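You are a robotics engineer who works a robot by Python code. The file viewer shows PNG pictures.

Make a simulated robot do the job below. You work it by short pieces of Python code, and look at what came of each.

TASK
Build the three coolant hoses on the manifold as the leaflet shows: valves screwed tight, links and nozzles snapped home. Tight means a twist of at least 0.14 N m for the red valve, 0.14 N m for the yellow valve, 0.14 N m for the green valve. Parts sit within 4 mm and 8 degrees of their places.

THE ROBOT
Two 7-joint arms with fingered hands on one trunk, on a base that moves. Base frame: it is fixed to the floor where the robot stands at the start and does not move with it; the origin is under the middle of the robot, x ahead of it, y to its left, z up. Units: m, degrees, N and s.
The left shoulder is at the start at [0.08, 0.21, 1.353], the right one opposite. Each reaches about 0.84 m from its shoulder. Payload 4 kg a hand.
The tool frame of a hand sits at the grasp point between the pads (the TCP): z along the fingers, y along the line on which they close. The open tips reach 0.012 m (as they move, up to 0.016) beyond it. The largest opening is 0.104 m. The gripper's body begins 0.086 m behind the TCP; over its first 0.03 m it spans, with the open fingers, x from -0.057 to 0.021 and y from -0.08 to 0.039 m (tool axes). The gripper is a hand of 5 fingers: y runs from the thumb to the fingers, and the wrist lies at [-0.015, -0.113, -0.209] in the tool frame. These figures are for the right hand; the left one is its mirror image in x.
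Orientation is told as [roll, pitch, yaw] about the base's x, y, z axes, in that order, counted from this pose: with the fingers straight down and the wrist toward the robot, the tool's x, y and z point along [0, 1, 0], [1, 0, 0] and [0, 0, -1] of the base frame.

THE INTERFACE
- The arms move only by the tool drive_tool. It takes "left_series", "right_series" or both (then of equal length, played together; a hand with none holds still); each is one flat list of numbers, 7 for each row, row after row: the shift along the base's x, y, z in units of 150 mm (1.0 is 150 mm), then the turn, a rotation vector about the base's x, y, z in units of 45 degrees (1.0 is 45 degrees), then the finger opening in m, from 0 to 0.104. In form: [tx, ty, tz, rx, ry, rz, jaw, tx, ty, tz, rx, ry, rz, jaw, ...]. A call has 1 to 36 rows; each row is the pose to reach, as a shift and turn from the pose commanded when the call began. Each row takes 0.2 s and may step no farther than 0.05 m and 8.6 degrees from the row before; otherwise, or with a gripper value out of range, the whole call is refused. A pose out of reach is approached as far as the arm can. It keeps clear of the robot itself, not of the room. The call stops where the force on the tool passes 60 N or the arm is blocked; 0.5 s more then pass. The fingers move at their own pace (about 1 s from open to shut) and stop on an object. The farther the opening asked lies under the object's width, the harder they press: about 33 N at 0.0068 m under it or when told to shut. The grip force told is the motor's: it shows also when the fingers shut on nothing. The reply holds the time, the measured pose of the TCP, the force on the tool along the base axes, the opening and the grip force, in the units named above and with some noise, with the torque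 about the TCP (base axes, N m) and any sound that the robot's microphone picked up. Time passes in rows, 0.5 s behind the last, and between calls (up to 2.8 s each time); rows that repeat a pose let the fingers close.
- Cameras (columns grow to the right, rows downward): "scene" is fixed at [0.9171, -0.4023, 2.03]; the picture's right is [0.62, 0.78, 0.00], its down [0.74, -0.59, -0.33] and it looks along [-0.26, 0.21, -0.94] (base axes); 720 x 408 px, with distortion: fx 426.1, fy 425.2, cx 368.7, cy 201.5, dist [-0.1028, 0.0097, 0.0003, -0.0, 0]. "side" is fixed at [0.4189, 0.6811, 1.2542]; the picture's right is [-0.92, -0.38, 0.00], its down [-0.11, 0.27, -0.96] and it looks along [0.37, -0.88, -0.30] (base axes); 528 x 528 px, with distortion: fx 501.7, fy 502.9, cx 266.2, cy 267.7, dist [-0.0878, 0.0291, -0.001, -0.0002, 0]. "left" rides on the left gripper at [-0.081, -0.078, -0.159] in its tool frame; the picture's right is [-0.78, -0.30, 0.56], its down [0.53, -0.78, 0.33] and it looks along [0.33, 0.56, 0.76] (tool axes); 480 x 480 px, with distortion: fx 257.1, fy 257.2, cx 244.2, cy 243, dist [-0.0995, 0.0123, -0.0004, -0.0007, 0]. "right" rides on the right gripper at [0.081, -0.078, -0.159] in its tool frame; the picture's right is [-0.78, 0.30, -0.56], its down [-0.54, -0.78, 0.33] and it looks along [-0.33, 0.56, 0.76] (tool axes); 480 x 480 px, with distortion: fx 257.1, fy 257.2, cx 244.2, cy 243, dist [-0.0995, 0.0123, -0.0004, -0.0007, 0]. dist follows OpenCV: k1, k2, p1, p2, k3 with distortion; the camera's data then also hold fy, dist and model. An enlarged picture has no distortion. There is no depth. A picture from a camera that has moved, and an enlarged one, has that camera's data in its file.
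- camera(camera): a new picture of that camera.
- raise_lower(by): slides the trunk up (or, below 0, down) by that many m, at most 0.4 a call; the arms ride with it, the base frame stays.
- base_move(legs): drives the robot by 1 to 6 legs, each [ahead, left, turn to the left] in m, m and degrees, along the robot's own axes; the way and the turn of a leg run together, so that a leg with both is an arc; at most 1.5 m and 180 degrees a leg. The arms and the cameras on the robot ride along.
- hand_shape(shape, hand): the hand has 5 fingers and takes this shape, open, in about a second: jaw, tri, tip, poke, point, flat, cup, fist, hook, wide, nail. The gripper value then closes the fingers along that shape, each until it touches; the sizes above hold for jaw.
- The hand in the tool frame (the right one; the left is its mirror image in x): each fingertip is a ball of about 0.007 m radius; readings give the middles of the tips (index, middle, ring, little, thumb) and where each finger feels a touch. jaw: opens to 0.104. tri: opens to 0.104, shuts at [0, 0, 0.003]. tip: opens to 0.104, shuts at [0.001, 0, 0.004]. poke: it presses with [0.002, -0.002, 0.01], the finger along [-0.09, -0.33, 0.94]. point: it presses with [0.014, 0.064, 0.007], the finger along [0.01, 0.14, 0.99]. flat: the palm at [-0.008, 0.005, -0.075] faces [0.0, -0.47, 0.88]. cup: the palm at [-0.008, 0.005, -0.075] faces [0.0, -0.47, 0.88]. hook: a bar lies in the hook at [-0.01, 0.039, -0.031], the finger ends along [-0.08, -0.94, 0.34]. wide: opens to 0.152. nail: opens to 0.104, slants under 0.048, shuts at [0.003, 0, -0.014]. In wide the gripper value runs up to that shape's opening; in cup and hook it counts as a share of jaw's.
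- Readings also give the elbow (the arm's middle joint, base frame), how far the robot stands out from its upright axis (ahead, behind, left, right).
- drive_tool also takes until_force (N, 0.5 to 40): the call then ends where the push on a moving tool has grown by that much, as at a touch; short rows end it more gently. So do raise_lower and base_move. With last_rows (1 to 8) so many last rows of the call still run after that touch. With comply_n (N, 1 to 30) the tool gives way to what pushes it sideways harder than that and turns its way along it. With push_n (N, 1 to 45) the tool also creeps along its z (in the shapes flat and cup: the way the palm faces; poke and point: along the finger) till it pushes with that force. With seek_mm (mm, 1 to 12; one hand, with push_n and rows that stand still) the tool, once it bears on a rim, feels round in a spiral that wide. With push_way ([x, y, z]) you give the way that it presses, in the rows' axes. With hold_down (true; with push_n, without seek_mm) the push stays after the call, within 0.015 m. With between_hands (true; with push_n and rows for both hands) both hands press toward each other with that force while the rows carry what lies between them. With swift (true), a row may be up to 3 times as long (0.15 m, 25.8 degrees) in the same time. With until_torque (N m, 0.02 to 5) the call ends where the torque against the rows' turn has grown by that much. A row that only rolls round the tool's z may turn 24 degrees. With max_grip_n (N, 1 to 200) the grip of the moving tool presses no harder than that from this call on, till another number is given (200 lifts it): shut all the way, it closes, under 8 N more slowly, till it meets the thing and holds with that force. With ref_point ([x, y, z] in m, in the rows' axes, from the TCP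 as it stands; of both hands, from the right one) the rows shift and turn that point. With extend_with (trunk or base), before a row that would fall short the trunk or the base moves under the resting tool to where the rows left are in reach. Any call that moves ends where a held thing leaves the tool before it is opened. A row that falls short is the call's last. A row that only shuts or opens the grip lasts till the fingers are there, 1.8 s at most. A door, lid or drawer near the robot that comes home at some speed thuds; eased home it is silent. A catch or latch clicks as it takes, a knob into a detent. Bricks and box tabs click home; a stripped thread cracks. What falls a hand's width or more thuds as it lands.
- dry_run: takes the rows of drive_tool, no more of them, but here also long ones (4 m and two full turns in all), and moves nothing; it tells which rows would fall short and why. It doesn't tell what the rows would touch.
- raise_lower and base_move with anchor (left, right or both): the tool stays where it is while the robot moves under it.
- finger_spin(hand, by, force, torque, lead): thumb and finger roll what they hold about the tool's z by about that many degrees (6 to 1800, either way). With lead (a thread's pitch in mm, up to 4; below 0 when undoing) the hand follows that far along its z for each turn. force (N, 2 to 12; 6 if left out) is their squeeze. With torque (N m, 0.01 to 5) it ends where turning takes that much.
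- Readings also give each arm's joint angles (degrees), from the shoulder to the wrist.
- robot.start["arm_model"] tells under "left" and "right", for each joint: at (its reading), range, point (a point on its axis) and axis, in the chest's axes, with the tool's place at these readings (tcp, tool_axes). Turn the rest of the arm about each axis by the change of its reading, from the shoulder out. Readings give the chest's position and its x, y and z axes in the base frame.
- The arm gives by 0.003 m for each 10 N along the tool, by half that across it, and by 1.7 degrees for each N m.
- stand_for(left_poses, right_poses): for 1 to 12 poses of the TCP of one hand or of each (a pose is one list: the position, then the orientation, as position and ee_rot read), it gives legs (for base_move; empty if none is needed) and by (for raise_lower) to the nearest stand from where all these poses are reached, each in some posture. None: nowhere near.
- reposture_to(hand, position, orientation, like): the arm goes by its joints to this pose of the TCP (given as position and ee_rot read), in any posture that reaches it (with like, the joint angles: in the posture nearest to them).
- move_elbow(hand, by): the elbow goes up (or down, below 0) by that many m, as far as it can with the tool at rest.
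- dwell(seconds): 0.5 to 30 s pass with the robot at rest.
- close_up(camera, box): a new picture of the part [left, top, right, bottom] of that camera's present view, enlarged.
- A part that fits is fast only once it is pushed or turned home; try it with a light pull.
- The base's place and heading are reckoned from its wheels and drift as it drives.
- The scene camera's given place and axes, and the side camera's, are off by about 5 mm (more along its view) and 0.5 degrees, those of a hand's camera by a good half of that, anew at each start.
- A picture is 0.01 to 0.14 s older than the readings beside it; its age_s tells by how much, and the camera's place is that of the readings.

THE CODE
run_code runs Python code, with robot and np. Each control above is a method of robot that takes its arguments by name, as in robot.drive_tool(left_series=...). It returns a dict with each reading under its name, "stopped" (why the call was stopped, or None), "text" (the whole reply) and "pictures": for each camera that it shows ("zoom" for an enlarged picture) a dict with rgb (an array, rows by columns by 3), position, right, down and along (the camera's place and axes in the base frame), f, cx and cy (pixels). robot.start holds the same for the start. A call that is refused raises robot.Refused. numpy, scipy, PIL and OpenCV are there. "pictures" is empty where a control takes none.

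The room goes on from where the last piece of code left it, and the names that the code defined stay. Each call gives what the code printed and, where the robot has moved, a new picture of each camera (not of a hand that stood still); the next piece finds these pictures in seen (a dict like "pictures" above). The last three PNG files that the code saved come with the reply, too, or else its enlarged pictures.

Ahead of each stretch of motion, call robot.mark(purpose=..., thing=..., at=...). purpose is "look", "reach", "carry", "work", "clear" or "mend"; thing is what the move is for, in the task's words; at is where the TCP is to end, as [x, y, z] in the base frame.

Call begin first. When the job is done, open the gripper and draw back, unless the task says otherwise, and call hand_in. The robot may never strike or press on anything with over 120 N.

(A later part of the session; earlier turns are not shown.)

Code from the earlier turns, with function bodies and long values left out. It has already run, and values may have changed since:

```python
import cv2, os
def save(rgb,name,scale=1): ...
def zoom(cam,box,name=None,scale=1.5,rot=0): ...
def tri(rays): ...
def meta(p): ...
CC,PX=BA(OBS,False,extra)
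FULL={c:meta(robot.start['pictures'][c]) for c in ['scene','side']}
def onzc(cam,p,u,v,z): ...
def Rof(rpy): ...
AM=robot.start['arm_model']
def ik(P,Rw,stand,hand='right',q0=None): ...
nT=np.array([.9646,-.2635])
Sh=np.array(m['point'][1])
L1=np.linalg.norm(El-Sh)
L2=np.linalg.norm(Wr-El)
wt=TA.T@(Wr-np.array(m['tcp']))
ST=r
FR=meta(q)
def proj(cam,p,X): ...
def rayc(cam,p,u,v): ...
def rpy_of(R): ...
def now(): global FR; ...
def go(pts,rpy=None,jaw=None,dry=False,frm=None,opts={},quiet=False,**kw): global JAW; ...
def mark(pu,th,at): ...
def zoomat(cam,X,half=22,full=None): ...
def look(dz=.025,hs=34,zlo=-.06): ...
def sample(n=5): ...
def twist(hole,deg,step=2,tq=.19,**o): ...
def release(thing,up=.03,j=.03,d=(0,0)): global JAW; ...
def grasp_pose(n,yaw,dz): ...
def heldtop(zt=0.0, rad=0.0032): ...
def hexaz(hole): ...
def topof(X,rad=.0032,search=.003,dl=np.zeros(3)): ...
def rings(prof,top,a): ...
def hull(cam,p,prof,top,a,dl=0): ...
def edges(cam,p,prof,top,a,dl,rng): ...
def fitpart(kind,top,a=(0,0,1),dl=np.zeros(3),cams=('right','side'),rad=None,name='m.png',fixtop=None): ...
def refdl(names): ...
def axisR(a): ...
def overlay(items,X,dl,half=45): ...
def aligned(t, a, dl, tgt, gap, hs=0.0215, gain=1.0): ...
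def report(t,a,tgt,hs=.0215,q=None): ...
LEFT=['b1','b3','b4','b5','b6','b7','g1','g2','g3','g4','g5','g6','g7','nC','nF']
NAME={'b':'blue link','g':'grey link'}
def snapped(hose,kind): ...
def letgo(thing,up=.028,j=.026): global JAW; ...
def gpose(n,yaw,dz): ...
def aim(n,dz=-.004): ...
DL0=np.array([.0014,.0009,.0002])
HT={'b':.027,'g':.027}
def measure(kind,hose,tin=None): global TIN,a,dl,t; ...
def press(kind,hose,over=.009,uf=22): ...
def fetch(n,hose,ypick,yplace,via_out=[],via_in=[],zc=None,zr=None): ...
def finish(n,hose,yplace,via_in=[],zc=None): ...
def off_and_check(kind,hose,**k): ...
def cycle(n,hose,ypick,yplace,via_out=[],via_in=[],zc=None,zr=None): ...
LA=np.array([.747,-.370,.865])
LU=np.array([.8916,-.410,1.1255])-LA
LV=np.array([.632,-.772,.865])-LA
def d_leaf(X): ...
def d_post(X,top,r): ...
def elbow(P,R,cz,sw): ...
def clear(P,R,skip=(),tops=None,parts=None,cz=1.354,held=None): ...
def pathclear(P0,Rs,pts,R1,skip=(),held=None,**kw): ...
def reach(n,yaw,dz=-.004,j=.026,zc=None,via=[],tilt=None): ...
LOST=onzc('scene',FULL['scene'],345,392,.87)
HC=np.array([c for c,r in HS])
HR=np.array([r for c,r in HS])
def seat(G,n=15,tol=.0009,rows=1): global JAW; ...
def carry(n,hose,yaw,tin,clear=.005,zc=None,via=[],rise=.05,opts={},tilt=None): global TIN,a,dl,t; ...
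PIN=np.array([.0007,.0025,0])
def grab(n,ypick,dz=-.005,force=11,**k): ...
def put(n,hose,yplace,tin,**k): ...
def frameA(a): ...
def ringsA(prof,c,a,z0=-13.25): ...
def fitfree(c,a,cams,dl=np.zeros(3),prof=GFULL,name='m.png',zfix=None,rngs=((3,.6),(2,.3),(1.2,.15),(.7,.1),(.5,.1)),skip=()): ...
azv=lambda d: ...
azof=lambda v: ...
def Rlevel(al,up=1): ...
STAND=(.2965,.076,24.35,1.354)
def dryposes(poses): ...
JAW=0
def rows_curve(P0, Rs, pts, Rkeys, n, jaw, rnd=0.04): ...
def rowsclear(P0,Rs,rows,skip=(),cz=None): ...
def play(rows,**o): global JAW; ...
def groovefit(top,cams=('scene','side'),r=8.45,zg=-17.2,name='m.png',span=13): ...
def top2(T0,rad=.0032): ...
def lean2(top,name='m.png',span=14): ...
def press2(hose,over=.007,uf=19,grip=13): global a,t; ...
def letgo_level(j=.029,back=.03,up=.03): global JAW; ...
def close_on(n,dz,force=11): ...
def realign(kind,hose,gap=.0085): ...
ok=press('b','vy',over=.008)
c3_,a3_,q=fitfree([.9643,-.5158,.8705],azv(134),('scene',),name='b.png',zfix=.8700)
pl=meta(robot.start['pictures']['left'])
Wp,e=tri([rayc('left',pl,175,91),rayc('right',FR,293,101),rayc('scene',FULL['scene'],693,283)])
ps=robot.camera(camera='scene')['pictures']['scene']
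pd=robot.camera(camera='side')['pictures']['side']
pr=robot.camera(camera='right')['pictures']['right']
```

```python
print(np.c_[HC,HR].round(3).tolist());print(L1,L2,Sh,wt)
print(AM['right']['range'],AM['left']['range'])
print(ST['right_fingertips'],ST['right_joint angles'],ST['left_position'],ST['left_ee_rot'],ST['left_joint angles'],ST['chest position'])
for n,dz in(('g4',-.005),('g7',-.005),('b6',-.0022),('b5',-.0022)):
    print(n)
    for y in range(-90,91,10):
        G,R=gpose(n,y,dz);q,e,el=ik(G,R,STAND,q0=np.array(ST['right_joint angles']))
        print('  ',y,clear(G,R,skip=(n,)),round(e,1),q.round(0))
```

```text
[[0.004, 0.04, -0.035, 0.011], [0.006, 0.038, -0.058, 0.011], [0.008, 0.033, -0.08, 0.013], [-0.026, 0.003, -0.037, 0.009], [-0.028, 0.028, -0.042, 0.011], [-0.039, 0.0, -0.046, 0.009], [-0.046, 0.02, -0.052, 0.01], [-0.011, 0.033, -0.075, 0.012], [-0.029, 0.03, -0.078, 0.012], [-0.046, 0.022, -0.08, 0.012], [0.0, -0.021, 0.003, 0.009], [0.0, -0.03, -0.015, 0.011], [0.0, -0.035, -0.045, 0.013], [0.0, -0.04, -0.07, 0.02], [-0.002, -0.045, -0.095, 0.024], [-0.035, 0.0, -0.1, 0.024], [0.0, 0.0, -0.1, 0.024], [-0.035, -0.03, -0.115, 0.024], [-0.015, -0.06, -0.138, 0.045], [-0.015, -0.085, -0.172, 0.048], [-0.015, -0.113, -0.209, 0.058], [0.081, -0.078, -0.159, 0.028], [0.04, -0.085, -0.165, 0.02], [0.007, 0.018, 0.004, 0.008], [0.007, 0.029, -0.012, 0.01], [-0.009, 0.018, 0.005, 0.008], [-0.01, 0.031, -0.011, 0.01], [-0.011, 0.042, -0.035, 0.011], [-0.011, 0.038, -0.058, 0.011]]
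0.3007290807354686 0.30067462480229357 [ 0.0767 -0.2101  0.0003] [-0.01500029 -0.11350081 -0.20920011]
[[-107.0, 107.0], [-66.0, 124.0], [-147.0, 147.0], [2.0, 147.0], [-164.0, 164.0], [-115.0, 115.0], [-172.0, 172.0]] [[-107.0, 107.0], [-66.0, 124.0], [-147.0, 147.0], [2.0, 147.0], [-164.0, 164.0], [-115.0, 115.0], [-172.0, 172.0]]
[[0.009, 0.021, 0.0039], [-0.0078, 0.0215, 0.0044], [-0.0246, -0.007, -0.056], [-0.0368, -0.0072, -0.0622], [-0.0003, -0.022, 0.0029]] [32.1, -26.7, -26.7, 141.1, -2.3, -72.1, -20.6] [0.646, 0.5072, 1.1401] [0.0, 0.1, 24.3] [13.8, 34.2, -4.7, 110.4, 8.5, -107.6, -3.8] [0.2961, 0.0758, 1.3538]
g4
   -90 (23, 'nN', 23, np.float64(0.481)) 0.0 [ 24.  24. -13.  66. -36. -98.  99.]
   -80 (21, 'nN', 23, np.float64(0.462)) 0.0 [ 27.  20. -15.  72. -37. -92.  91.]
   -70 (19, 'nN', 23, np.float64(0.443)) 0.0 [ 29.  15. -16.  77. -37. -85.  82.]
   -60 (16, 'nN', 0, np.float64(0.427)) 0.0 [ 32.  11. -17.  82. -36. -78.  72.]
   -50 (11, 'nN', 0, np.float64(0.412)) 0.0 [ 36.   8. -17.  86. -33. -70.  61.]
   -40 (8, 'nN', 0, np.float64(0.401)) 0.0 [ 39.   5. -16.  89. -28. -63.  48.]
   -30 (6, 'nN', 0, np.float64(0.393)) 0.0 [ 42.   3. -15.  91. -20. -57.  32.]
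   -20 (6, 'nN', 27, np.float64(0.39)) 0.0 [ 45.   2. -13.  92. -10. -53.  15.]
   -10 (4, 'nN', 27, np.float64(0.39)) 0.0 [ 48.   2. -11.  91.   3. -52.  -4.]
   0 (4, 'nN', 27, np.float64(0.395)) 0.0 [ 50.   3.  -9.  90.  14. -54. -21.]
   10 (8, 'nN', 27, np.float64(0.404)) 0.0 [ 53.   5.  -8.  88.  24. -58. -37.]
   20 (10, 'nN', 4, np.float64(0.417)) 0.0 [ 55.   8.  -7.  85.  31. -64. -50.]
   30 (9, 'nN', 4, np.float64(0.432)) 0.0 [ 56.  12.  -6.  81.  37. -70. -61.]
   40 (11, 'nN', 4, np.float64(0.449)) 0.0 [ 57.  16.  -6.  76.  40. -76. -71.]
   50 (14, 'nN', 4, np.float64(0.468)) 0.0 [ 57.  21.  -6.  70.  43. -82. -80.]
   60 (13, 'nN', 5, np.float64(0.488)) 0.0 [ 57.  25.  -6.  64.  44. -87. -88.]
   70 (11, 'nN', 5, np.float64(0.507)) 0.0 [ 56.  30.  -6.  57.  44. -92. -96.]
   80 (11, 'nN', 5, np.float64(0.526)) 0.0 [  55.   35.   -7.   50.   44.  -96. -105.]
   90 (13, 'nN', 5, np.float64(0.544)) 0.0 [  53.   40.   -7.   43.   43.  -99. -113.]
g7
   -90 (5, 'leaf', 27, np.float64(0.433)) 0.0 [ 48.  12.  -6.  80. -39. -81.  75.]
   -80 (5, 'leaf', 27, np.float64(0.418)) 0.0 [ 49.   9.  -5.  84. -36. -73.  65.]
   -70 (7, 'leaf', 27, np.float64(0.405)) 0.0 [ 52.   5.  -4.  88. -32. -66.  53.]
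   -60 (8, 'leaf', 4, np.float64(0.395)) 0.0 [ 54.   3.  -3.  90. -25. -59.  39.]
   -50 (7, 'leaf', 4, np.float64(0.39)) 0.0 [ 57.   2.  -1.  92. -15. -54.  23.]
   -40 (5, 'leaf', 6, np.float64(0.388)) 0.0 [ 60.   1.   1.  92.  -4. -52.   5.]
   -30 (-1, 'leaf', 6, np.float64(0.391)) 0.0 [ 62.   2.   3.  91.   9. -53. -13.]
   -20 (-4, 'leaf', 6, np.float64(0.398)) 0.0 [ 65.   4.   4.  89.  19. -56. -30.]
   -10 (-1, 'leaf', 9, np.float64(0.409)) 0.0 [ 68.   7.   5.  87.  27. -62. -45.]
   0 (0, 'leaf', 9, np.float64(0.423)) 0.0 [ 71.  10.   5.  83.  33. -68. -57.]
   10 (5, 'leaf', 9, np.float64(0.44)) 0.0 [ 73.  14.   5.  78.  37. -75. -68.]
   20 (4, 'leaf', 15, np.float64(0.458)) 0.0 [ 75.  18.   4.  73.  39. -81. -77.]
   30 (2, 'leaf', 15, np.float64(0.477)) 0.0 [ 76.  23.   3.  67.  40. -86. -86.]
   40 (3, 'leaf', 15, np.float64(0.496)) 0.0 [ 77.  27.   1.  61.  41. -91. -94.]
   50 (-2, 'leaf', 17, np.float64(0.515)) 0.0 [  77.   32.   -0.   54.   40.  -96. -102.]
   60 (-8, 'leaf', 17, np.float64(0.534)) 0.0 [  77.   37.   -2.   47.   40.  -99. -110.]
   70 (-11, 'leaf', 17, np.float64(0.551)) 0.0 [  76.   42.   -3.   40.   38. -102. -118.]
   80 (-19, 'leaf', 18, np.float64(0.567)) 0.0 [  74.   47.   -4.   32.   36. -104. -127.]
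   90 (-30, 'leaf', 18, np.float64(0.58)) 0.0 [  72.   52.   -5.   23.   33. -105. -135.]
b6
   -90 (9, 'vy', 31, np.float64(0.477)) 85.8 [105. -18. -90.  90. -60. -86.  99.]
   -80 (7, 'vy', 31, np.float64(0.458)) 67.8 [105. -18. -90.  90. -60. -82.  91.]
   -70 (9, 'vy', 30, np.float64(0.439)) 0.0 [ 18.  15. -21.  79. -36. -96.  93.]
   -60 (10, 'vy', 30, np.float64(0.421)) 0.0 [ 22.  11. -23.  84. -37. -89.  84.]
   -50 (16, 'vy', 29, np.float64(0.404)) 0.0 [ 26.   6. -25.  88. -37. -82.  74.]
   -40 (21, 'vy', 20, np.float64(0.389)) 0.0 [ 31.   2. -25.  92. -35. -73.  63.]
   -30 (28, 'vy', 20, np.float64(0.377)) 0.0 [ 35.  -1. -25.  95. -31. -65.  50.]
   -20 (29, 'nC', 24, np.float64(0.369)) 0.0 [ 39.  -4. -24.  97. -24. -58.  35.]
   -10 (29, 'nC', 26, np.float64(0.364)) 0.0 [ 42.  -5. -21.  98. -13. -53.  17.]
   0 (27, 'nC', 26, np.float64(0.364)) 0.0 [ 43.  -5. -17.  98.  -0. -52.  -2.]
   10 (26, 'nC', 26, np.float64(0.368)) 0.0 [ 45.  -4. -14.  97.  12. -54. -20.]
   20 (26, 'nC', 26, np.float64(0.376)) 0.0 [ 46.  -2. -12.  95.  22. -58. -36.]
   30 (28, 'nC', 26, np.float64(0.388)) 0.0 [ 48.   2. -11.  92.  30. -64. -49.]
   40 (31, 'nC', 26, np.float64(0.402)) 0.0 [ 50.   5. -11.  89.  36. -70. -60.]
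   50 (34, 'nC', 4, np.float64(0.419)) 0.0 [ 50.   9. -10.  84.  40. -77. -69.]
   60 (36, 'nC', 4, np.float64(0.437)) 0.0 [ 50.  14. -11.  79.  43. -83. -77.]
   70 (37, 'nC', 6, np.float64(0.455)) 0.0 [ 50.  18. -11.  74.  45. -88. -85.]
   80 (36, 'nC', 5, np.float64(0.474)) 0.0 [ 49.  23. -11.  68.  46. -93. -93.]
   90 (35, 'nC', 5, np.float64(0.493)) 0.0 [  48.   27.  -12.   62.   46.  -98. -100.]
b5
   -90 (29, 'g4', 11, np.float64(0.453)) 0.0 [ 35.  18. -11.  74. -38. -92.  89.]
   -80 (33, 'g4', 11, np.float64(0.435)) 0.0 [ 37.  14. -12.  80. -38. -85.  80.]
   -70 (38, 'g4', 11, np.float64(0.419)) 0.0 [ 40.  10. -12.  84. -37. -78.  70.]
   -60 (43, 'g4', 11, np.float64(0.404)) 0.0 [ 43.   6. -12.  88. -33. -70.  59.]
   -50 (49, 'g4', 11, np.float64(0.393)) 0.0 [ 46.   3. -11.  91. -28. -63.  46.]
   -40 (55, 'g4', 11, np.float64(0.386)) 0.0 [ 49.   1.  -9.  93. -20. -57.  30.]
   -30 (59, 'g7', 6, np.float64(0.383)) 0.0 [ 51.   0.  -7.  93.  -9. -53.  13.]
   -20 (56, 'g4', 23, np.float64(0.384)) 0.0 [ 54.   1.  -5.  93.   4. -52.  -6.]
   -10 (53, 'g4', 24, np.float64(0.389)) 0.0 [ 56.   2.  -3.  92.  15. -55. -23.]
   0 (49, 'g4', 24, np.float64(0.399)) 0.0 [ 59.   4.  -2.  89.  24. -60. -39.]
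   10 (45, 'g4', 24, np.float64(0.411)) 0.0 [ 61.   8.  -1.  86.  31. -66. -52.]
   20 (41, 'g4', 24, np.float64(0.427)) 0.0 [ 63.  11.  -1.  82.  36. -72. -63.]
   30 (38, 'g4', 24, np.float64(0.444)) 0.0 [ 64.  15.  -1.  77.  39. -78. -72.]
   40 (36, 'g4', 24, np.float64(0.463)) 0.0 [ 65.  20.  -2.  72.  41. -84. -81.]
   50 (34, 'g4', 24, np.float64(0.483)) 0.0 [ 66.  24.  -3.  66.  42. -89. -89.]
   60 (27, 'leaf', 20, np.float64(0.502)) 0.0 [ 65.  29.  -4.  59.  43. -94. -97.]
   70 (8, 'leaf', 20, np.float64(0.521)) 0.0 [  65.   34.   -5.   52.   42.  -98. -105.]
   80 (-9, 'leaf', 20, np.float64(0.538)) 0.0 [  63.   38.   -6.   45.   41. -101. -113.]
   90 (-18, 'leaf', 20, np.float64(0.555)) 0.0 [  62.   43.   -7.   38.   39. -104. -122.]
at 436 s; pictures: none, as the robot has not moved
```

```python
P,R=now();print(P,rpy_of(R),JAW)
G,Rg=gpose('g4',50,-.005)
tin=np.array([-.002,.002,-.0067])
for yp in(30,40,45):
    R1=Rof([0,-5,yp]);H=PX['vy']-DL0-R1@tin+[0,0,.032]
    print(yp,H.round(4),ik(H+[0,0,.028],R1,STAND,q0=np.array(ST['right_joint angles']))[:2],clear(H,R1,skip=('vy',)),clear(H-[0,0,.015],R1,skip=('vy',)))
    dryposes([(G+[0,0,.065],Rg),(G,Rg),(G+[0,0,.12],Rg),(H+[0,0,.028],R1),(H,R1),(H-[0,0,.022],R1)])
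```

```text
[0.68472021 0.04167178 1.05284105] [-5.07714215 -7.95445252 30.7531583 ] 0.028
30 [0.6832 0.046  1.0545] (array([ 33.81003684, -11.89154089, -29.24130211, 142.92393375,
         2.80935327, -91.47813103, -11.784391  ]), np.float64(0.00019675024210719737)) (54, 'vr', 23, np.float64(0.168)) (46, 'vr', 23, np.float64(0.178))
every row is in reach
40 [0.6831 0.0456 1.0545] (array([ 36.05275393,  -8.72196483, -23.69402015, 141.36478398,
        15.76239303, -95.52859106, -22.4814932 ]), np.float64(0.00020917488886085703)) (53, 'vr', 23, np.float64(0.175)) (45, 'vr', 23, np.float64(0.184))
every row is in reach
45 [0.683  0.0454 1.0545] (array([ 37.26290196,  -6.75205966, -21.70473118, 140.14403302,
        21.52679233, -98.05090871, -27.0986016 ]), np.float64(0.0002280597997848152)) (53, 'vr', 23, np.float64(0.181)) (44, 'vr', 23, np.float64(0.19))
every row is in reach
at 436 s; pictures: scene, side
```

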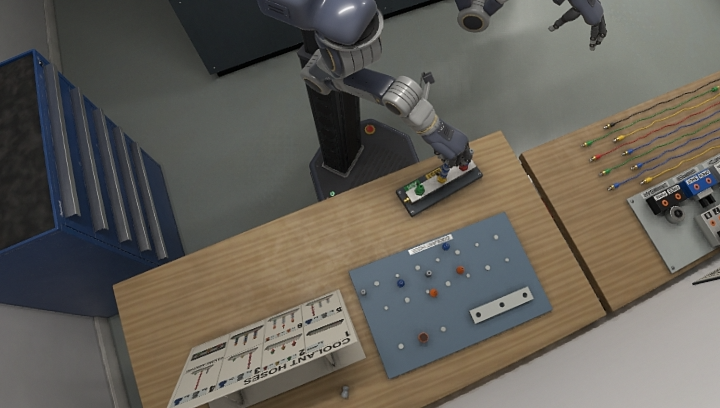

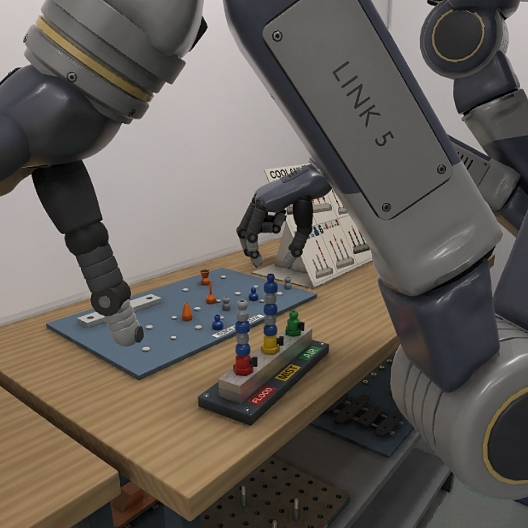

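```python
reach('g4',50,dz=-.005,j=JAW)
off=close_on('g4',-.005)
look()
```

```text
reach clearance (14, 'nN', 4, 12)
t 439.3 stop: None position=[0.8635, -0.1626, 0.8894] ee_rot=[0.1, -4.5, 49.9] force=[0.4, 0.1, 0.5] moment=[0.0, -0.03, -0.02] grip_width=0.0303 grasp_force=0.0
   | right joints allow a turn about the tool's z of: [240.0, -120.0]
   at [ 0.8636 -0.1627  0.8917] [ 0.16 -4.53 49.91] err mm [-0.4 -2.9  0.6] q [54.3, 20.5, -1.0, 70.5, 41.4, -83.4, -81.0] elbow [0.529, -0.126, 1.0652] chest z 1.3539
dl [ 0.7  0.6 -1.2] [('g4', np.float64(0.2)), ('b5', np.float64(0.2)), ('nC', np.float64(0.1)), ('b6', np.float64(0.1))]
aim err [-1.2 -3.4 -0.8] 0.37
t 441.2 stop: None force=[0.5, -0.5, 1.0] grip_width=0.0066 grasp_force=11.1
   | right_mean force: [0.13, 0.29, 0.04]
   | right_touch: [[0.0076, 0.0074, 0.0023], [-0.0048, 0.0032, 0.0094], -, -, [0.0013, -0.0047, 0.0024]]
   | right joints allow a turn about the tool's z of: [240.0, -120.0]
   tips [[0.0091, 0.0097, 0.0038], [-0.009, 0.0058, 0.0032], [0.0008, -0.0104, 0.002]]
held top [ 0.4  3.7 -5.8] 0.33
at 441 s; pictures: scene, right, side, p.png, a.png
```

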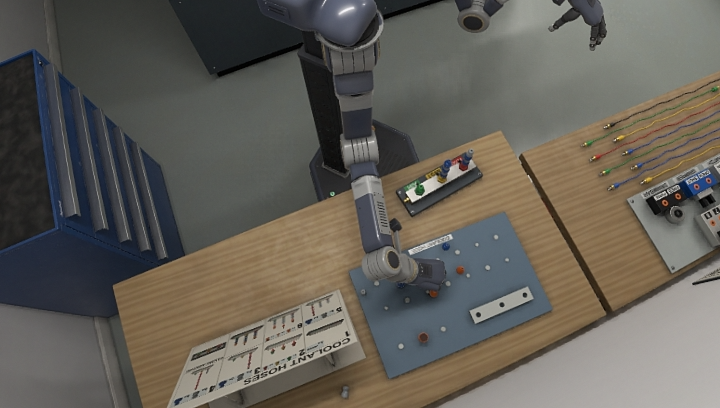

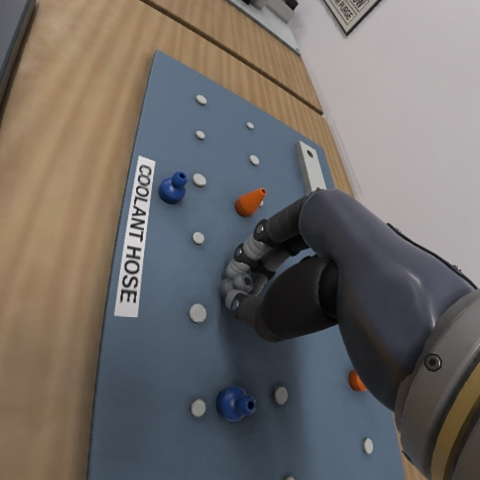

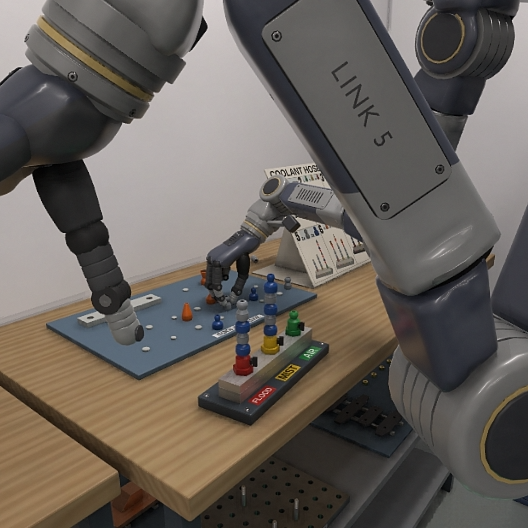

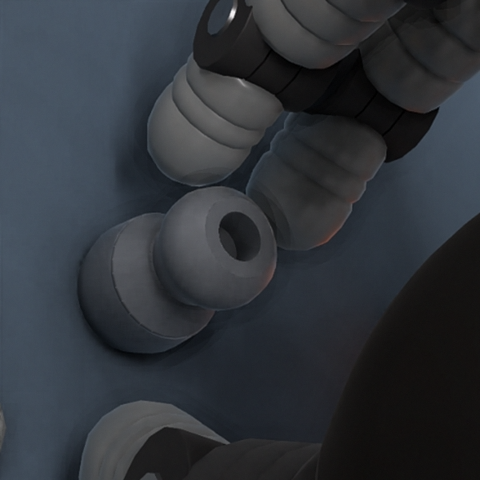

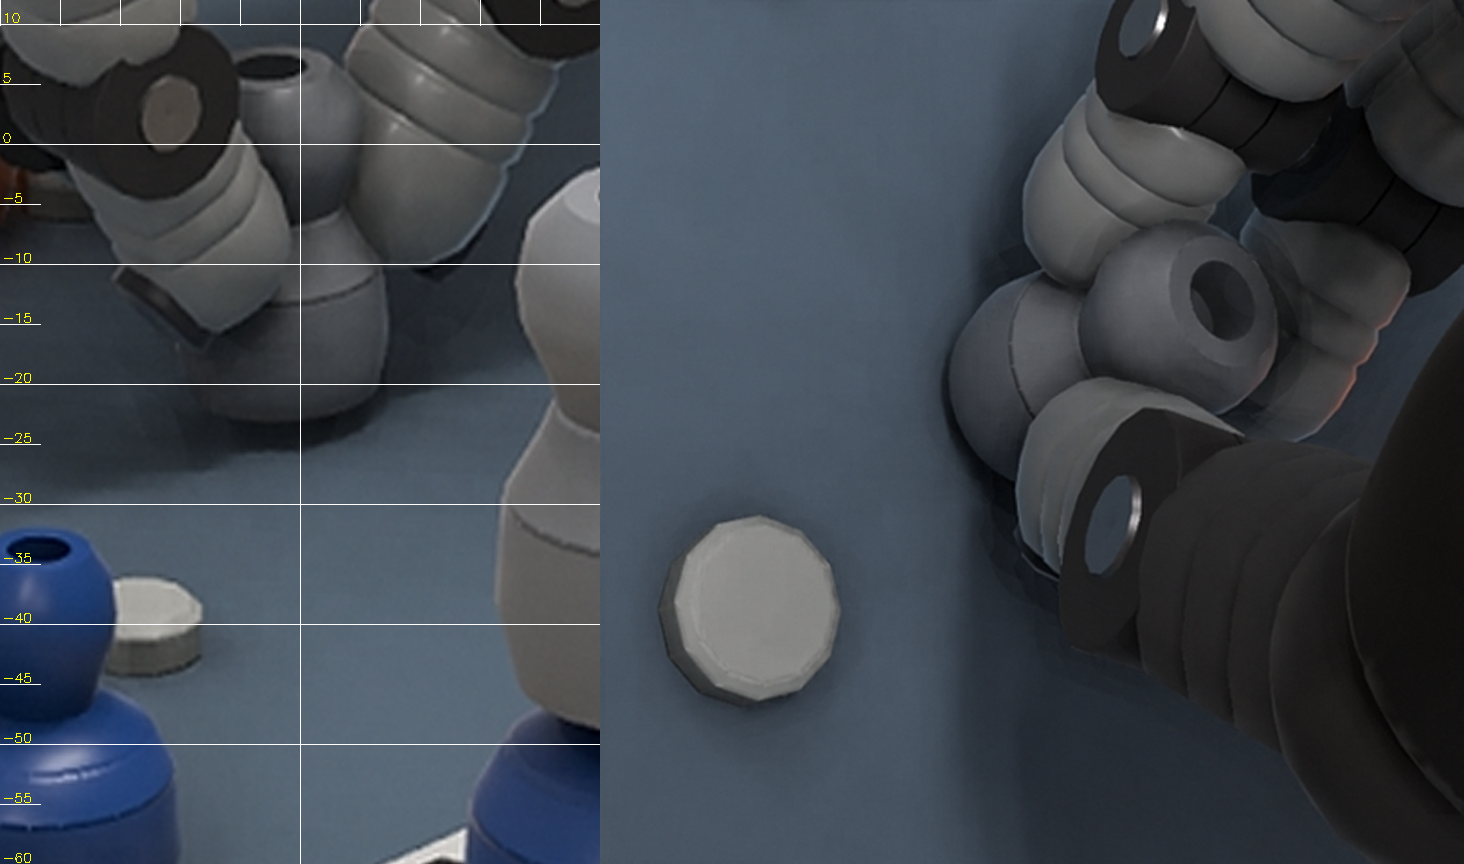

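```python
P,R=now();dl=refdl(['b5','b6','nC','g7'])
t,a,q=fitpart('g',P+dl+R@np.array([0,.003,-.0065]),dl=dl);tin=R.T@(t-dl-P);al=R.T@a
print((tin*1000).round(1),np.degrees(al[:2]).round(1),np.degrees(a[:2]).round(1),q)
```

```text
dl [ 0.9  0.1 -0.1] [('b5', np.float64(0.0)), ('b6', np.float64(0.1)), ('nC', np.float64(0.1))]
[ 1.2  2.9 -7.4] [-2.1  6.3] [ 2.8 -0.1] 0.016
at 441 s; pictures: m.png
```

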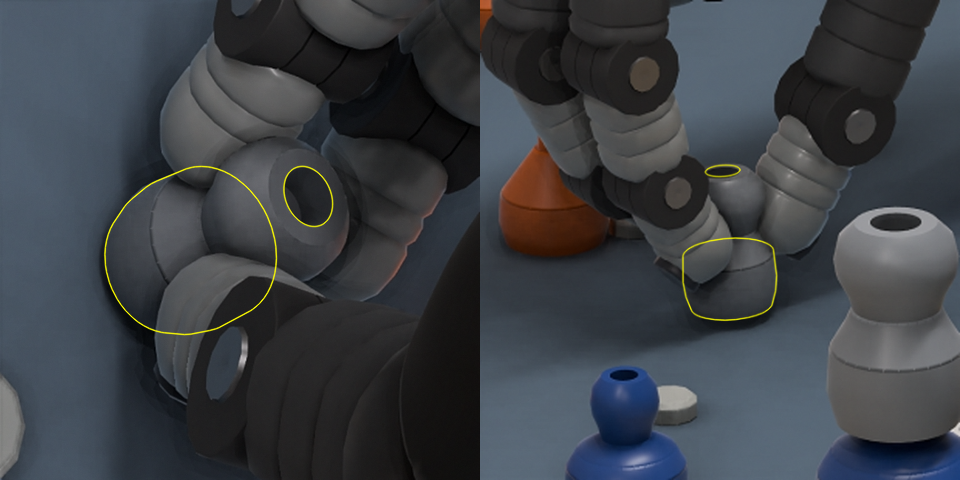

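```python
put('g4','vy',40,tin,tilt=-6.3,zc=.15)
```

```text
carry clearance (5, 'vy', 29, 14)
t 444.5 stop: None position=[0.6842, 0.0418, 1.0517] ee_rot=[0.0, -6.0, 39.9] force=[-0.5, 0.8, -0.2] moment=[0.03, -0.02, 0.0] grip_width=0.0061 grasp_force=10.8
   | right_touch: [[0.007, 0.0064, 0.0022], [-0.0038, 0.0038, 0.0106], -, -, [0.0011, -0.0057, 0.0032]]
   | right joints allow a turn about the tool's z of: [70.0, -50.0]
   at [0.6839 0.0446 1.0523] [-0.05 -5.91 39.89] err mm [-0.7  1.8 -1.4] q [32.6, -17.5, -17.1, 138.8, 17.0, -84.8, -29.3] elbow [0.3453, -0.0723, 1.0719] chest z 1.3541
   tips [[0.009, 0.0091, 0.0042], [-0.0087, 0.0049, 0.0026], [0.0001, -0.0099, 0.0018]]
dl [ 1.3 -0.   1.1] [('vr', np.float64(0.0)), ('vg', np.float64(0.1)), ('b6', np.float64(0.2)), ('b5', np.float64(0.0))]
top [-0.4  0.5 31.5] socket [-2.   1.6 10.1] lean [ 4.1 -3. ] lean in tool [-5.   7.1] top in tool [ 0.6  2.8 -7.4] 0.033
t 447.1 stop: None position=[0.6878, 0.0437, 1.038] force=[-1.0, -1.5, 16.6] grip_width=0.006 grasp_force=11.2
   | right_touch: [[0.0063, 0.0067, 0.0042], [-0.0052, 0.001, 0.0076], -, -, [0.0006, -0.0045, 0.0043]]
   | right joints allow a turn about the tool's z of: [10.0, -60.0]
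   | heard: snap
dl [ 0.6  0.7 -0.5] [('vr', np.float64(0.1)), ('vg', np.float64(0.3)), ('b6', np.float64(0.1)), ('b5', np.float64(0.2))]
top [ 0.9  1.2 17.1] socket [ 0.8  0.9 -4.4] lean [0.4 0.8] lean in tool [-5.2  8.7] top in tool [ 0.4  4.  -7.7] 0.011
HOME
t 449.6 stop: None position=[0.687, 0.0431, 1.0654] force=[-0.5, -0.5, -0.5] grip_width=0.0283
   | right joints allow a turn about the tool's z of: [70.0, -50.0]
top at (np.float64(140.25), -0.11, np.float64(0.4)) expected 140.25
at 450 s; pictures: scene, right, side, m.png
```

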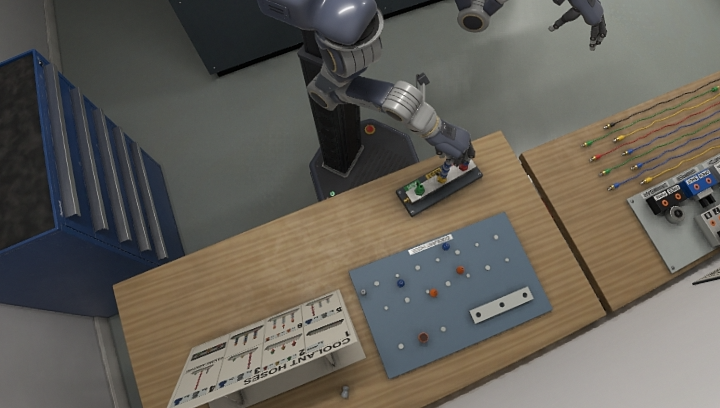

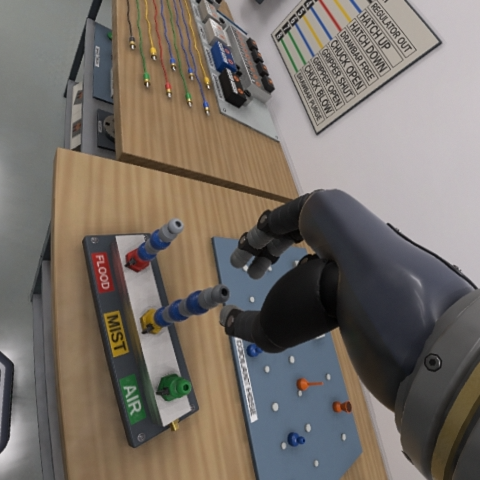

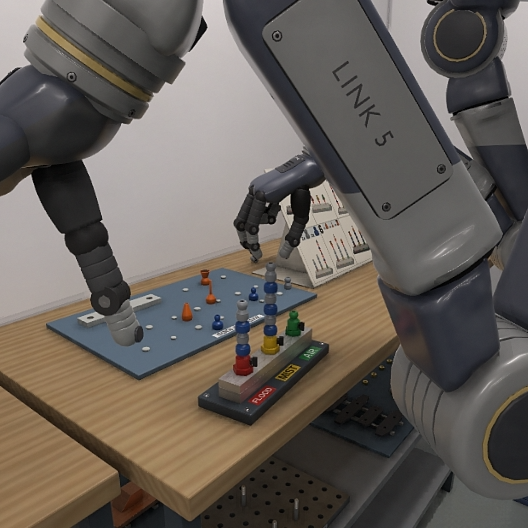

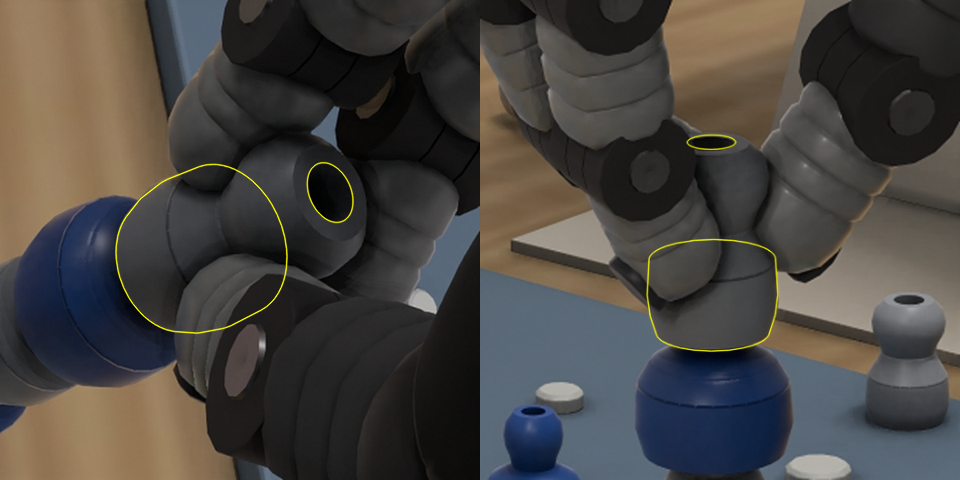

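```python
tb=np.array([0,.0035,-.0033])
for yp in(20,30,40):
    R1=Rof([0,-8,yp]);H=PX['vg']-DL0-R1@tb+[0,0,.032]
    print(yp,H.round(4),ik(H,R1,STAND,q0=np.array(ST['right_joint angles']))[0].round(0),clear(H,R1,skip=('vg',)),clear(H-[0,0,.015],R1,skip=('vg',)))
reach('b6',30,dz=-.0022,j=JAW)
off=close_on('b6',-.0022)
P,R=now();dl=refdl(['b5','nC','g7'])
t,a,q=fitpart('b',P+dl+R@tb,dl=dl);tin=R.T@(t-dl-P);al=R.T@a
print((tin*1000).round(1),np.degrees(al[:2]).round(1),np.degrees(a[:2]).round(1),q)
```

```text
20 [ 0.6718 -0.0302  0.9727] [ 35. -40.  -3. 131.  24. -53. -38.] (38, 'vy', 2, np.float64(0.211)) (37, 'vy', 2, np.float64(0.225))
30 [ 0.672  -0.0307  0.9727] [ 37. -35.   2. 130.  35. -63. -51.] (35, 'vy', 1, np.float64(0.219)) (35, 'vy', 2, np.float64(0.232))
40 [ 0.6723 -0.0311  0.9727] [ 39. -29.   5. 127.  41. -75. -61.] (31, 'vy', 0, np.float64(0.231)) (31, 'vy', 0, np.float64(0.243))
reach clearance (9, 'vy', 10, 0)
t 452.1 stop: None position=[0.8353, -0.0722, 0.8935] ee_rot=[0.0, -4.4, 30.1] force=[-0.4, 0.1, 0.0] moment=[0.01, -0.01, -0.03] grip_width=0.0283 grasp_force=0.1
   | right joints allow a turn about the tool's z of: [220.0, -160.0]
   at [ 0.8344 -0.0705  0.8939] [ 0.07 -4.51 30.08] err mm [-1.5  0.1  0.1] q [41.3, 0.9, -3.5, 92.9, 30.5, -64.4, -49.7] elbow [0.4397, -0.0784, 1.0554] chest z 1.3559
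dl [ 1.1  0.6 -0. ] [('b6', np.float64(0.0)), ('nC', np.float64(0.1)), ('b5', np.float64(0.1))]
aim err [-1.8 -0.2 -0.1] 0.42
t 454.2 stop: None force=[0.0, -0.2, 1.1] grip_width=0.0036 grasp_force=7.4
   | right_mean force: [0.68, 0.26, 0.92]
   | right_touch: [[0.0054, 0.0012, 0.0034], [-0.0051, 0.0046, 0.0092], -, -, [-0.001, -0.0073, 0.0039]]
   | right joints allow a turn about the tool's z of: [220.0, -160.0]
   tips [[0.0089, 0.0047, 0.0044], [-0.0086, 0.0073, 0.0044], [-0.0012, -0.0117, 0.003]]
held top [-1.8  1.2 -3.2] 0.39
dl [ 1.4  0.1 -0.5] [('b5', np.float64(0.1)), ('nC', np.float64(0.1))]
[-2.   1.3 -2.7] [-3.4  8.2] [ 4.9 -1.2] 0.049
at 454 s; pictures: scene, right, side, p.png, m.png
```

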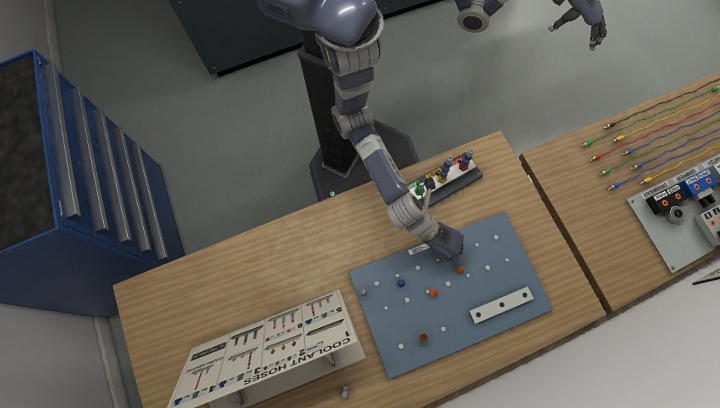

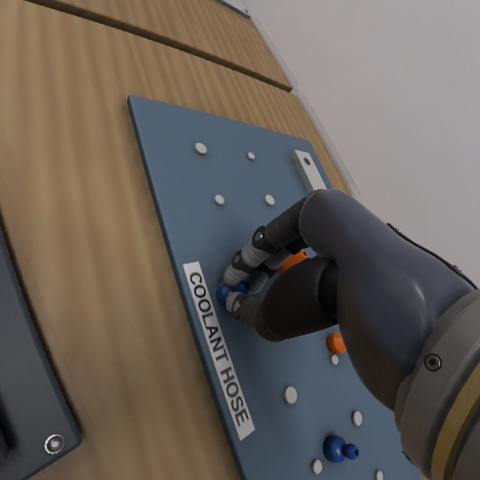

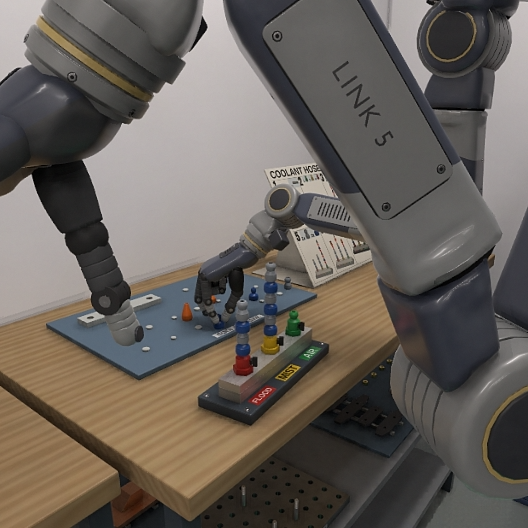

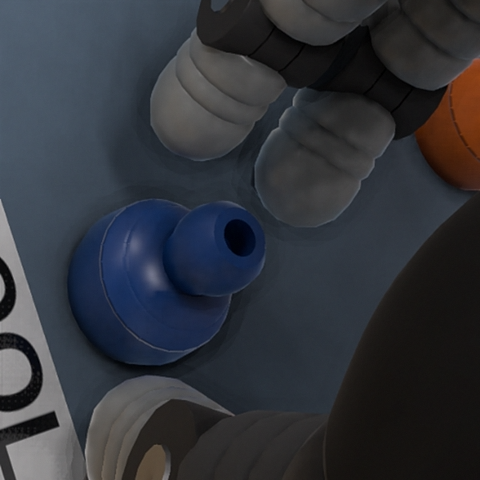

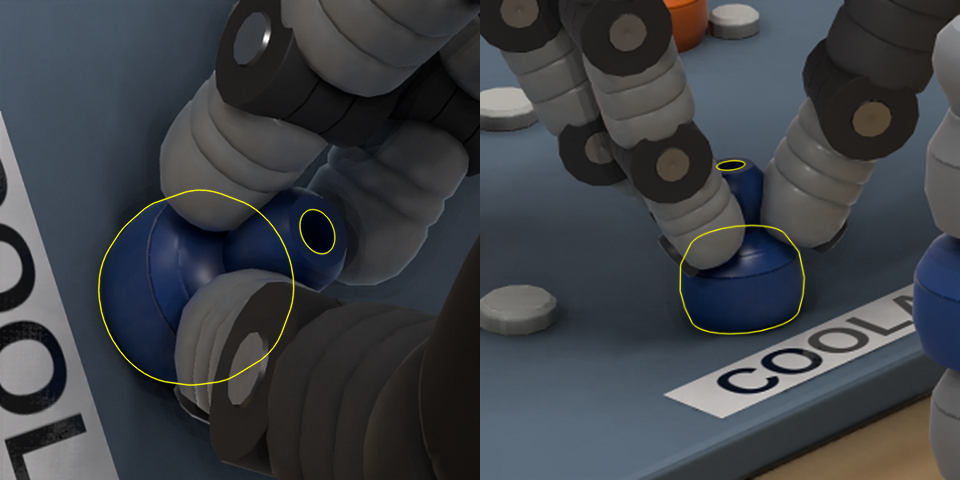

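```python
def carry2(n,hose,yaw,tin,al,clear=.005,zc=None,via=[],rise=.05,opts={},hov=.028,dry=False):
    global dl,t,a,TIN
    kind=n[0] if n[0] in 'bg' else n
    P,R=now();Ry=Rof([0,0,yaw]);R1=axisR(Ry@al).T@Ry;H=PX[hose]-DL0-R1@tin+[0,0,HT[kind]+clear]
    zc=zc or max(.075,(H[2]+hov-P[2])*.75)
    pts=[P+[0,0,zc]]+via+[H+[0,0,hov],H];kw=dict(rnd=[rise]+[.05]*len(via)+[.02],acc=.012,vend=.008)
    c=pathclear(P,R,pts,R1,skip=(n,),held=HT[kind]+tin[2],**kw);print('carry clearance',c,rpy_of(R1).round(1),H.round(4))
    if dry: return go(pts,rpy_of(R1),dry=True,**kw)
    assert c[0]>=2,'clearance'
    mark('carry',NAME[kind],H-[0,0,clear+.01])
    r=go(pts,rpy_of(R1),opts=opts,**kw);print('   tips',[r['right_fingertips'][i] for i in(0,1,4)])
    assert not r['stopped'],'stopped'
    if n in LEFT: LEFT.remove(n)
    return measure(kind,hose,tin)
def put2(n,hose,yplace,tin,al,**k):
    kind=n[0]
    q=carry2(n,hose,yplace,tin,al,**k)
    e=t-a*.0215-PX[hose]
    assert q<.08 and np.linalg.norm(e[:2])<.005 and np.degrees(np.linalg.norm(a[:2]))<6.5,'hover'
    assert press(kind,hose),'press'
    snapped(hose,kind);off_and_check(kind,hose,j=.028)
put2('b6','vg',30,tin,al)
```

```text
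carry clearance (5, 'vg', 29, 10) [-3.5 -8.3 30.3] [ 0.673  -0.028   0.9735]
t 457.2 stop: None position=[0.6756, -0.0294, 0.9735] ee_rot=[-3.3, -8.2, 30.2] force=[-0.8, 0.4, 0.1] moment=[-0.01, 0.01, 0.03] grip_width=0.0034 grasp_force=11.2
   | right_touch: [[0.0049, 0.0026, 0.0022], [-0.0045, 0.0053, 0.006], -, -, [-0.0014, -0.0058, 0.0028]]
   | right joints allow a turn about the tool's z of: [0.0, -70.0]
   at [ 0.6729 -0.0254  0.9746] [-3.21 -8.17 30.17] err mm [-0.   2.6  1.2] q [22.4, -37.9, 6.5, 130.8, 29.4, -54.5, -41.8] elbow [0.252, -0.088, 1.1297] chest z 1.3537
   tips [[0.0089, 0.0037, 0.004], [-0.0076, 0.0084, 0.0035], [-0.0009, -0.01, 0.0021]]
dl [ 1.4 -1.4 -0.3] [('vr', np.float64(0.2)), ('vy', np.float64(0.1)), ('b5', np.float64(0.2))]
top [ 0.8  0.6 32.5] socket [-0.3  1.3 11. ] lean [ 2.8 -1.9] lean in tool [-6.2  9.6] top in tool [-2.2  2.1 -2.4] 0.048
t 459.4 stop: None position=[0.675, -0.0284, 0.9574] force=[-1.3, -0.7, 17.6] grip_width=0.0047 grasp_force=11.5
   | right_touch: [[0.0044, 0.0041, 0.007], [-0.0055, 0.0036, 0.0067], -, -, [-0.0016, -0.0074, 0.0035]]
   | right joints allow a turn about the tool's z of: [0.0, -90.0]
   | heard: snap
dl [0.8 1.4 0.4] [('vr', np.float64(0.1)), ('vy', np.float64(0.0)), ('b5', np.float64(0.2))]
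top [ 0.4 -0.2 16.7] socket [ 0.1 -0.2 -4.8] lean [ 0.8 -0.1] lean in tool [-7.3 10.6] top in tool [-2.7  2.2 -3.3] 0.06
HOME
t 461.9 stop: None position=[0.6722, -0.0298, 0.9836] force=[-0.2, 1.0, -0.2] grip_width=0.0304
   | right joints allow a turn about the tool's z of: [0.0, -70.0]
top at (np.float64(55.3), -0.02, np.float64(0.44)) expected 55.3
at 462 s; pictures: scene, right, side, m.png
```

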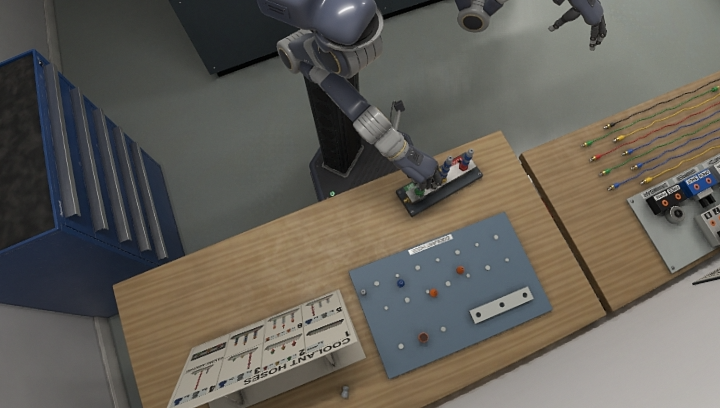

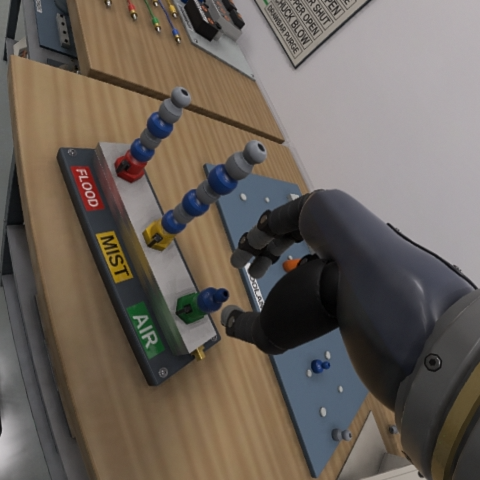

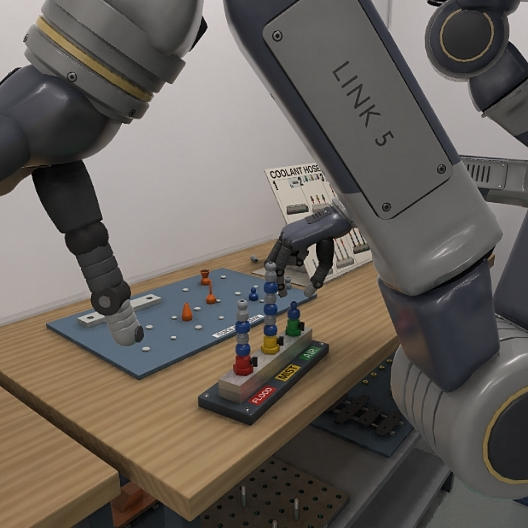

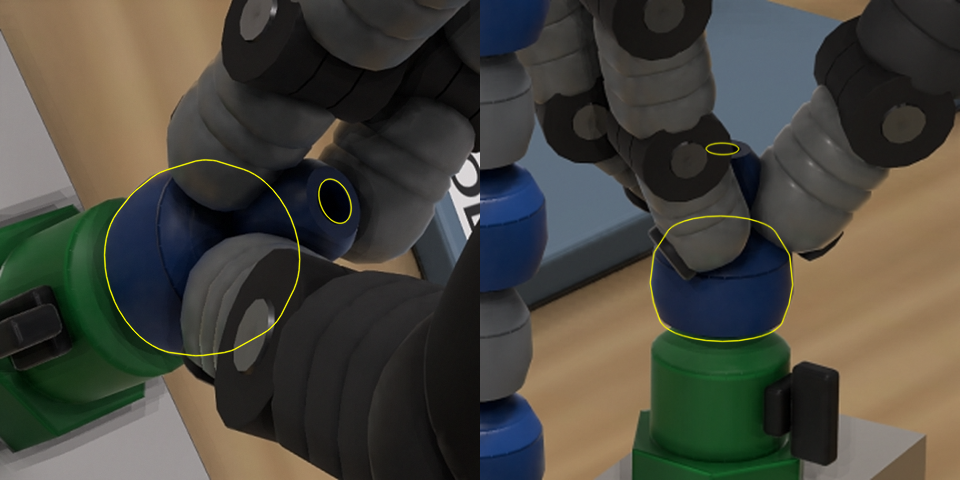

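```python
def gposeR(n,R,dz): return PX[n]+[0,0,dz-.004]-R@(PIN+[0,0,.004])
for yw in(0,10,15,20,30):
    print(yw,[(ro,clear(gposeR('g7',Rof([ro,-5,yw]),-.005),Rof([ro,-5,yw]),skip=('g7',))[:3]) for ro in(0,-4,-7,-10)])
print(LA,LU,LV)
ims=[]
for cam,X,hf in(('scene',PX['g7']+[0,-.04,.02],40),('side',PX['g7']+[0,-.04,.03],60)):
    z=zoomat(cam,X,hf);im=np.ascontiguousarray(np.asarray(z['rgb']).astype('uint8'))
    cv2.polylines(im,[(proj(cam,z,np.array([LA,LA+LU,LA+LU+LV,LA+LV]))*16).astype('int32')],True,(255,0,0),1,cv2.LINE_AA,4)
    ims.append(cv2.resize(im,(int(im.shape[1]*528/im.shape[0]),528)))
save(np.hstack(ims),'l.png')
```

```text
0 [(0, (0, 'leaf', 9)), (-4, (6, 'leaf', 9)), (-7, (9, 'leaf', 6)), (-10, (12, 'leaf', 6))]
10 [(0, (5, 'leaf', 9)), (-4, (9, 'leaf', 5)), (-7, (11, 'leaf', 5)), (-10, (14, 'leaf', 5))]
15 [(0, (5, 'leaf', 15)), (-4, (10, 'leaf', 5)), (-7, (12, 'leaf', 5)), (-10, (14, 'leaf', 5))]
20 [(0, (4, 'leaf', 15)), (-4, (11, 'leaf', 15)), (-7, (13, 'leaf', 5)), (-10, (15, 'leaf', 5))]
30 [(0, (2, 'leaf', 15)), (-4, (9, 'leaf', 15)), (-7, (15, 'leaf', 15)), (-10, (18, 'leaf', 5))]
[ 0.747 -0.37   0.865] [ 0.1446 -0.04    0.2605] [-0.115 -0.402  0.   ]
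at 462 s; pictures: l.png
```

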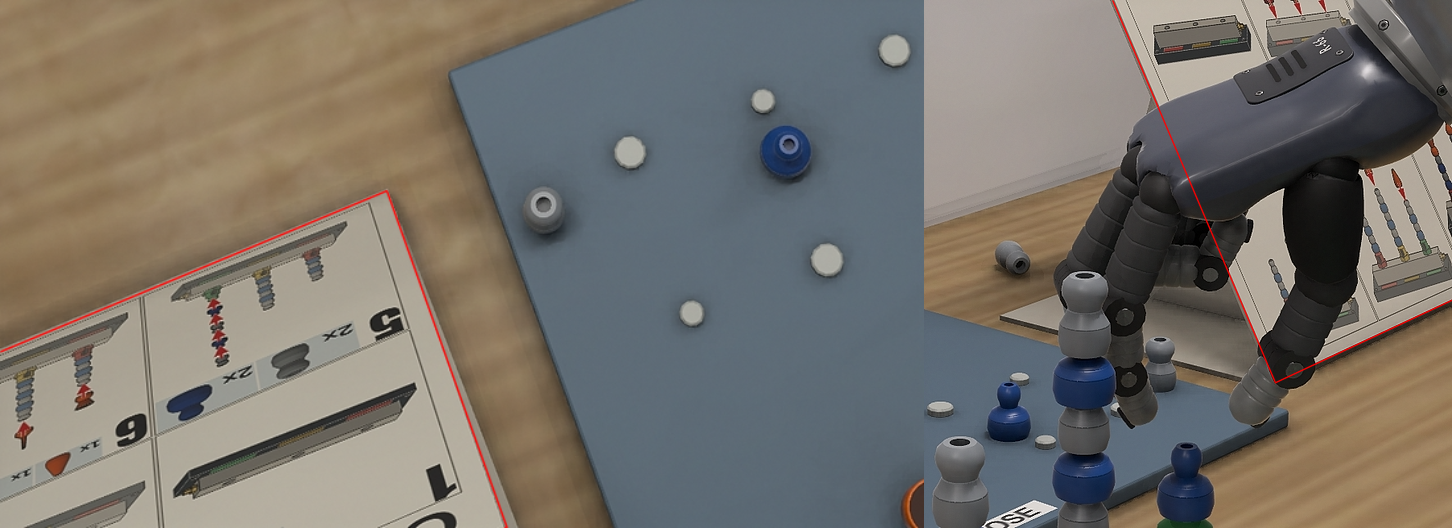

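```python
def reachR(n,rpy,dz,j=None,zc=.065,via=None,off=(0,0),dry=False):
    P,R=now();Rg=Rof(rpy);G=gposeR(n,Rg,dz)-DL0
    d=(G-P)*[1,1,0];d/=np.linalg.norm(d)
    pts=(via or [P+d*.07])+[G+[off[0],off[1],zc],G];kw=dict(rnd=[.035]*(len(pts)-1),vend=.008,rend=.72)
    c=pathclear(P,R,pts,Rg,skip=(n,),**kw);print('reach clearance',c)
    if dry: return go(pts,rpy,j or JAW,dry=True,**kw)
    assert c[0]>=2,'clearance'
    mark('reach',NAME.get(n) or NAME[n[0]],G)
    go(pts,rpy,j or JAW,**kw)
def inhand(kind,t0,refs):
    global dl,t,a,tin,al
    P,R=now();dl=refdl(refs)
    t,a,q=fitpart(kind,P+dl+R@np.array(t0),dl=dl);tin=R.T@(t-dl-P);al=R.T@a
    print('top in tool',(tin*1000).round(1),'lean in tool',np.degrees(al[:2]).round(1),'lean',np.degrees(a[:2]).round(1),q)
reachR('g7',[-6,-5,20],-.005,off=(0,.004))
off=close_on('g7',-.005)
inhand('g',off,['b5','nC','vg'])
```

```text
reach clearance (11, 'leaf', 5, 11)
t 465.0 stop: None position=[0.7927, -0.3284, 0.8898] ee_rot=[-6.2, -5.2, 20.2] force=[-0.2, 0.0, 0.5] moment=[0.0, -0.01, -0.01] grip_width=0.0304 grasp_force=0.1
   | right joints allow a turn about the tool's z of: [250.0, -110.0]
   at [ 0.7922 -0.3275  0.891 ] [-5.97 -5.36 20.1 ] err mm [ 0.6 -1.4  0. ] q [37.1, 20.8, 55.8, 78.1, 25.3, -83.1, -91.3] elbow [0.5501, -0.09, 1.0693] chest z 1.3529
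dl [ 0.3  0.8 -0.7] [('g7', np.float64(0.2)), ('b5', np.float64(0.1)), ('nF', np.float64(0.1))]
aim err [-0.6 -1.3 -0.8] 0.36
t 466.7 stop: None force=[-0.9, -1.1, 0.2] grip_width=0.0022 grasp_force=11.3
   | right_mean force: [0.05, -0.09, 0.07]
   | right_touch: [[0.0058, 0.0037, 0.0033], [-0.0049, 0.0049, 0.0049], -, -, [0.0006, -0.0073, 0.0018]]
   | right joints allow a turn about the tool's z of: [250.0, -120.0]
   tips [[0.0093, 0.0072, 0.0054], [-0.0096, 0.0079, 0.0038], [-0.0014, -0.011, 0.003]]
held top [-0.6  1.4 -5.9] 0.33
dl [ 0.  -0.3 -0.1] [('b5', np.float64(0.0))]
top in tool [-1.6  2.4 -4.2] lean in tool [-3.7  6.6] lean [0.4 2.6] 0.024
at 467 s; pictures: scene, right, side, p.png, m.png
```

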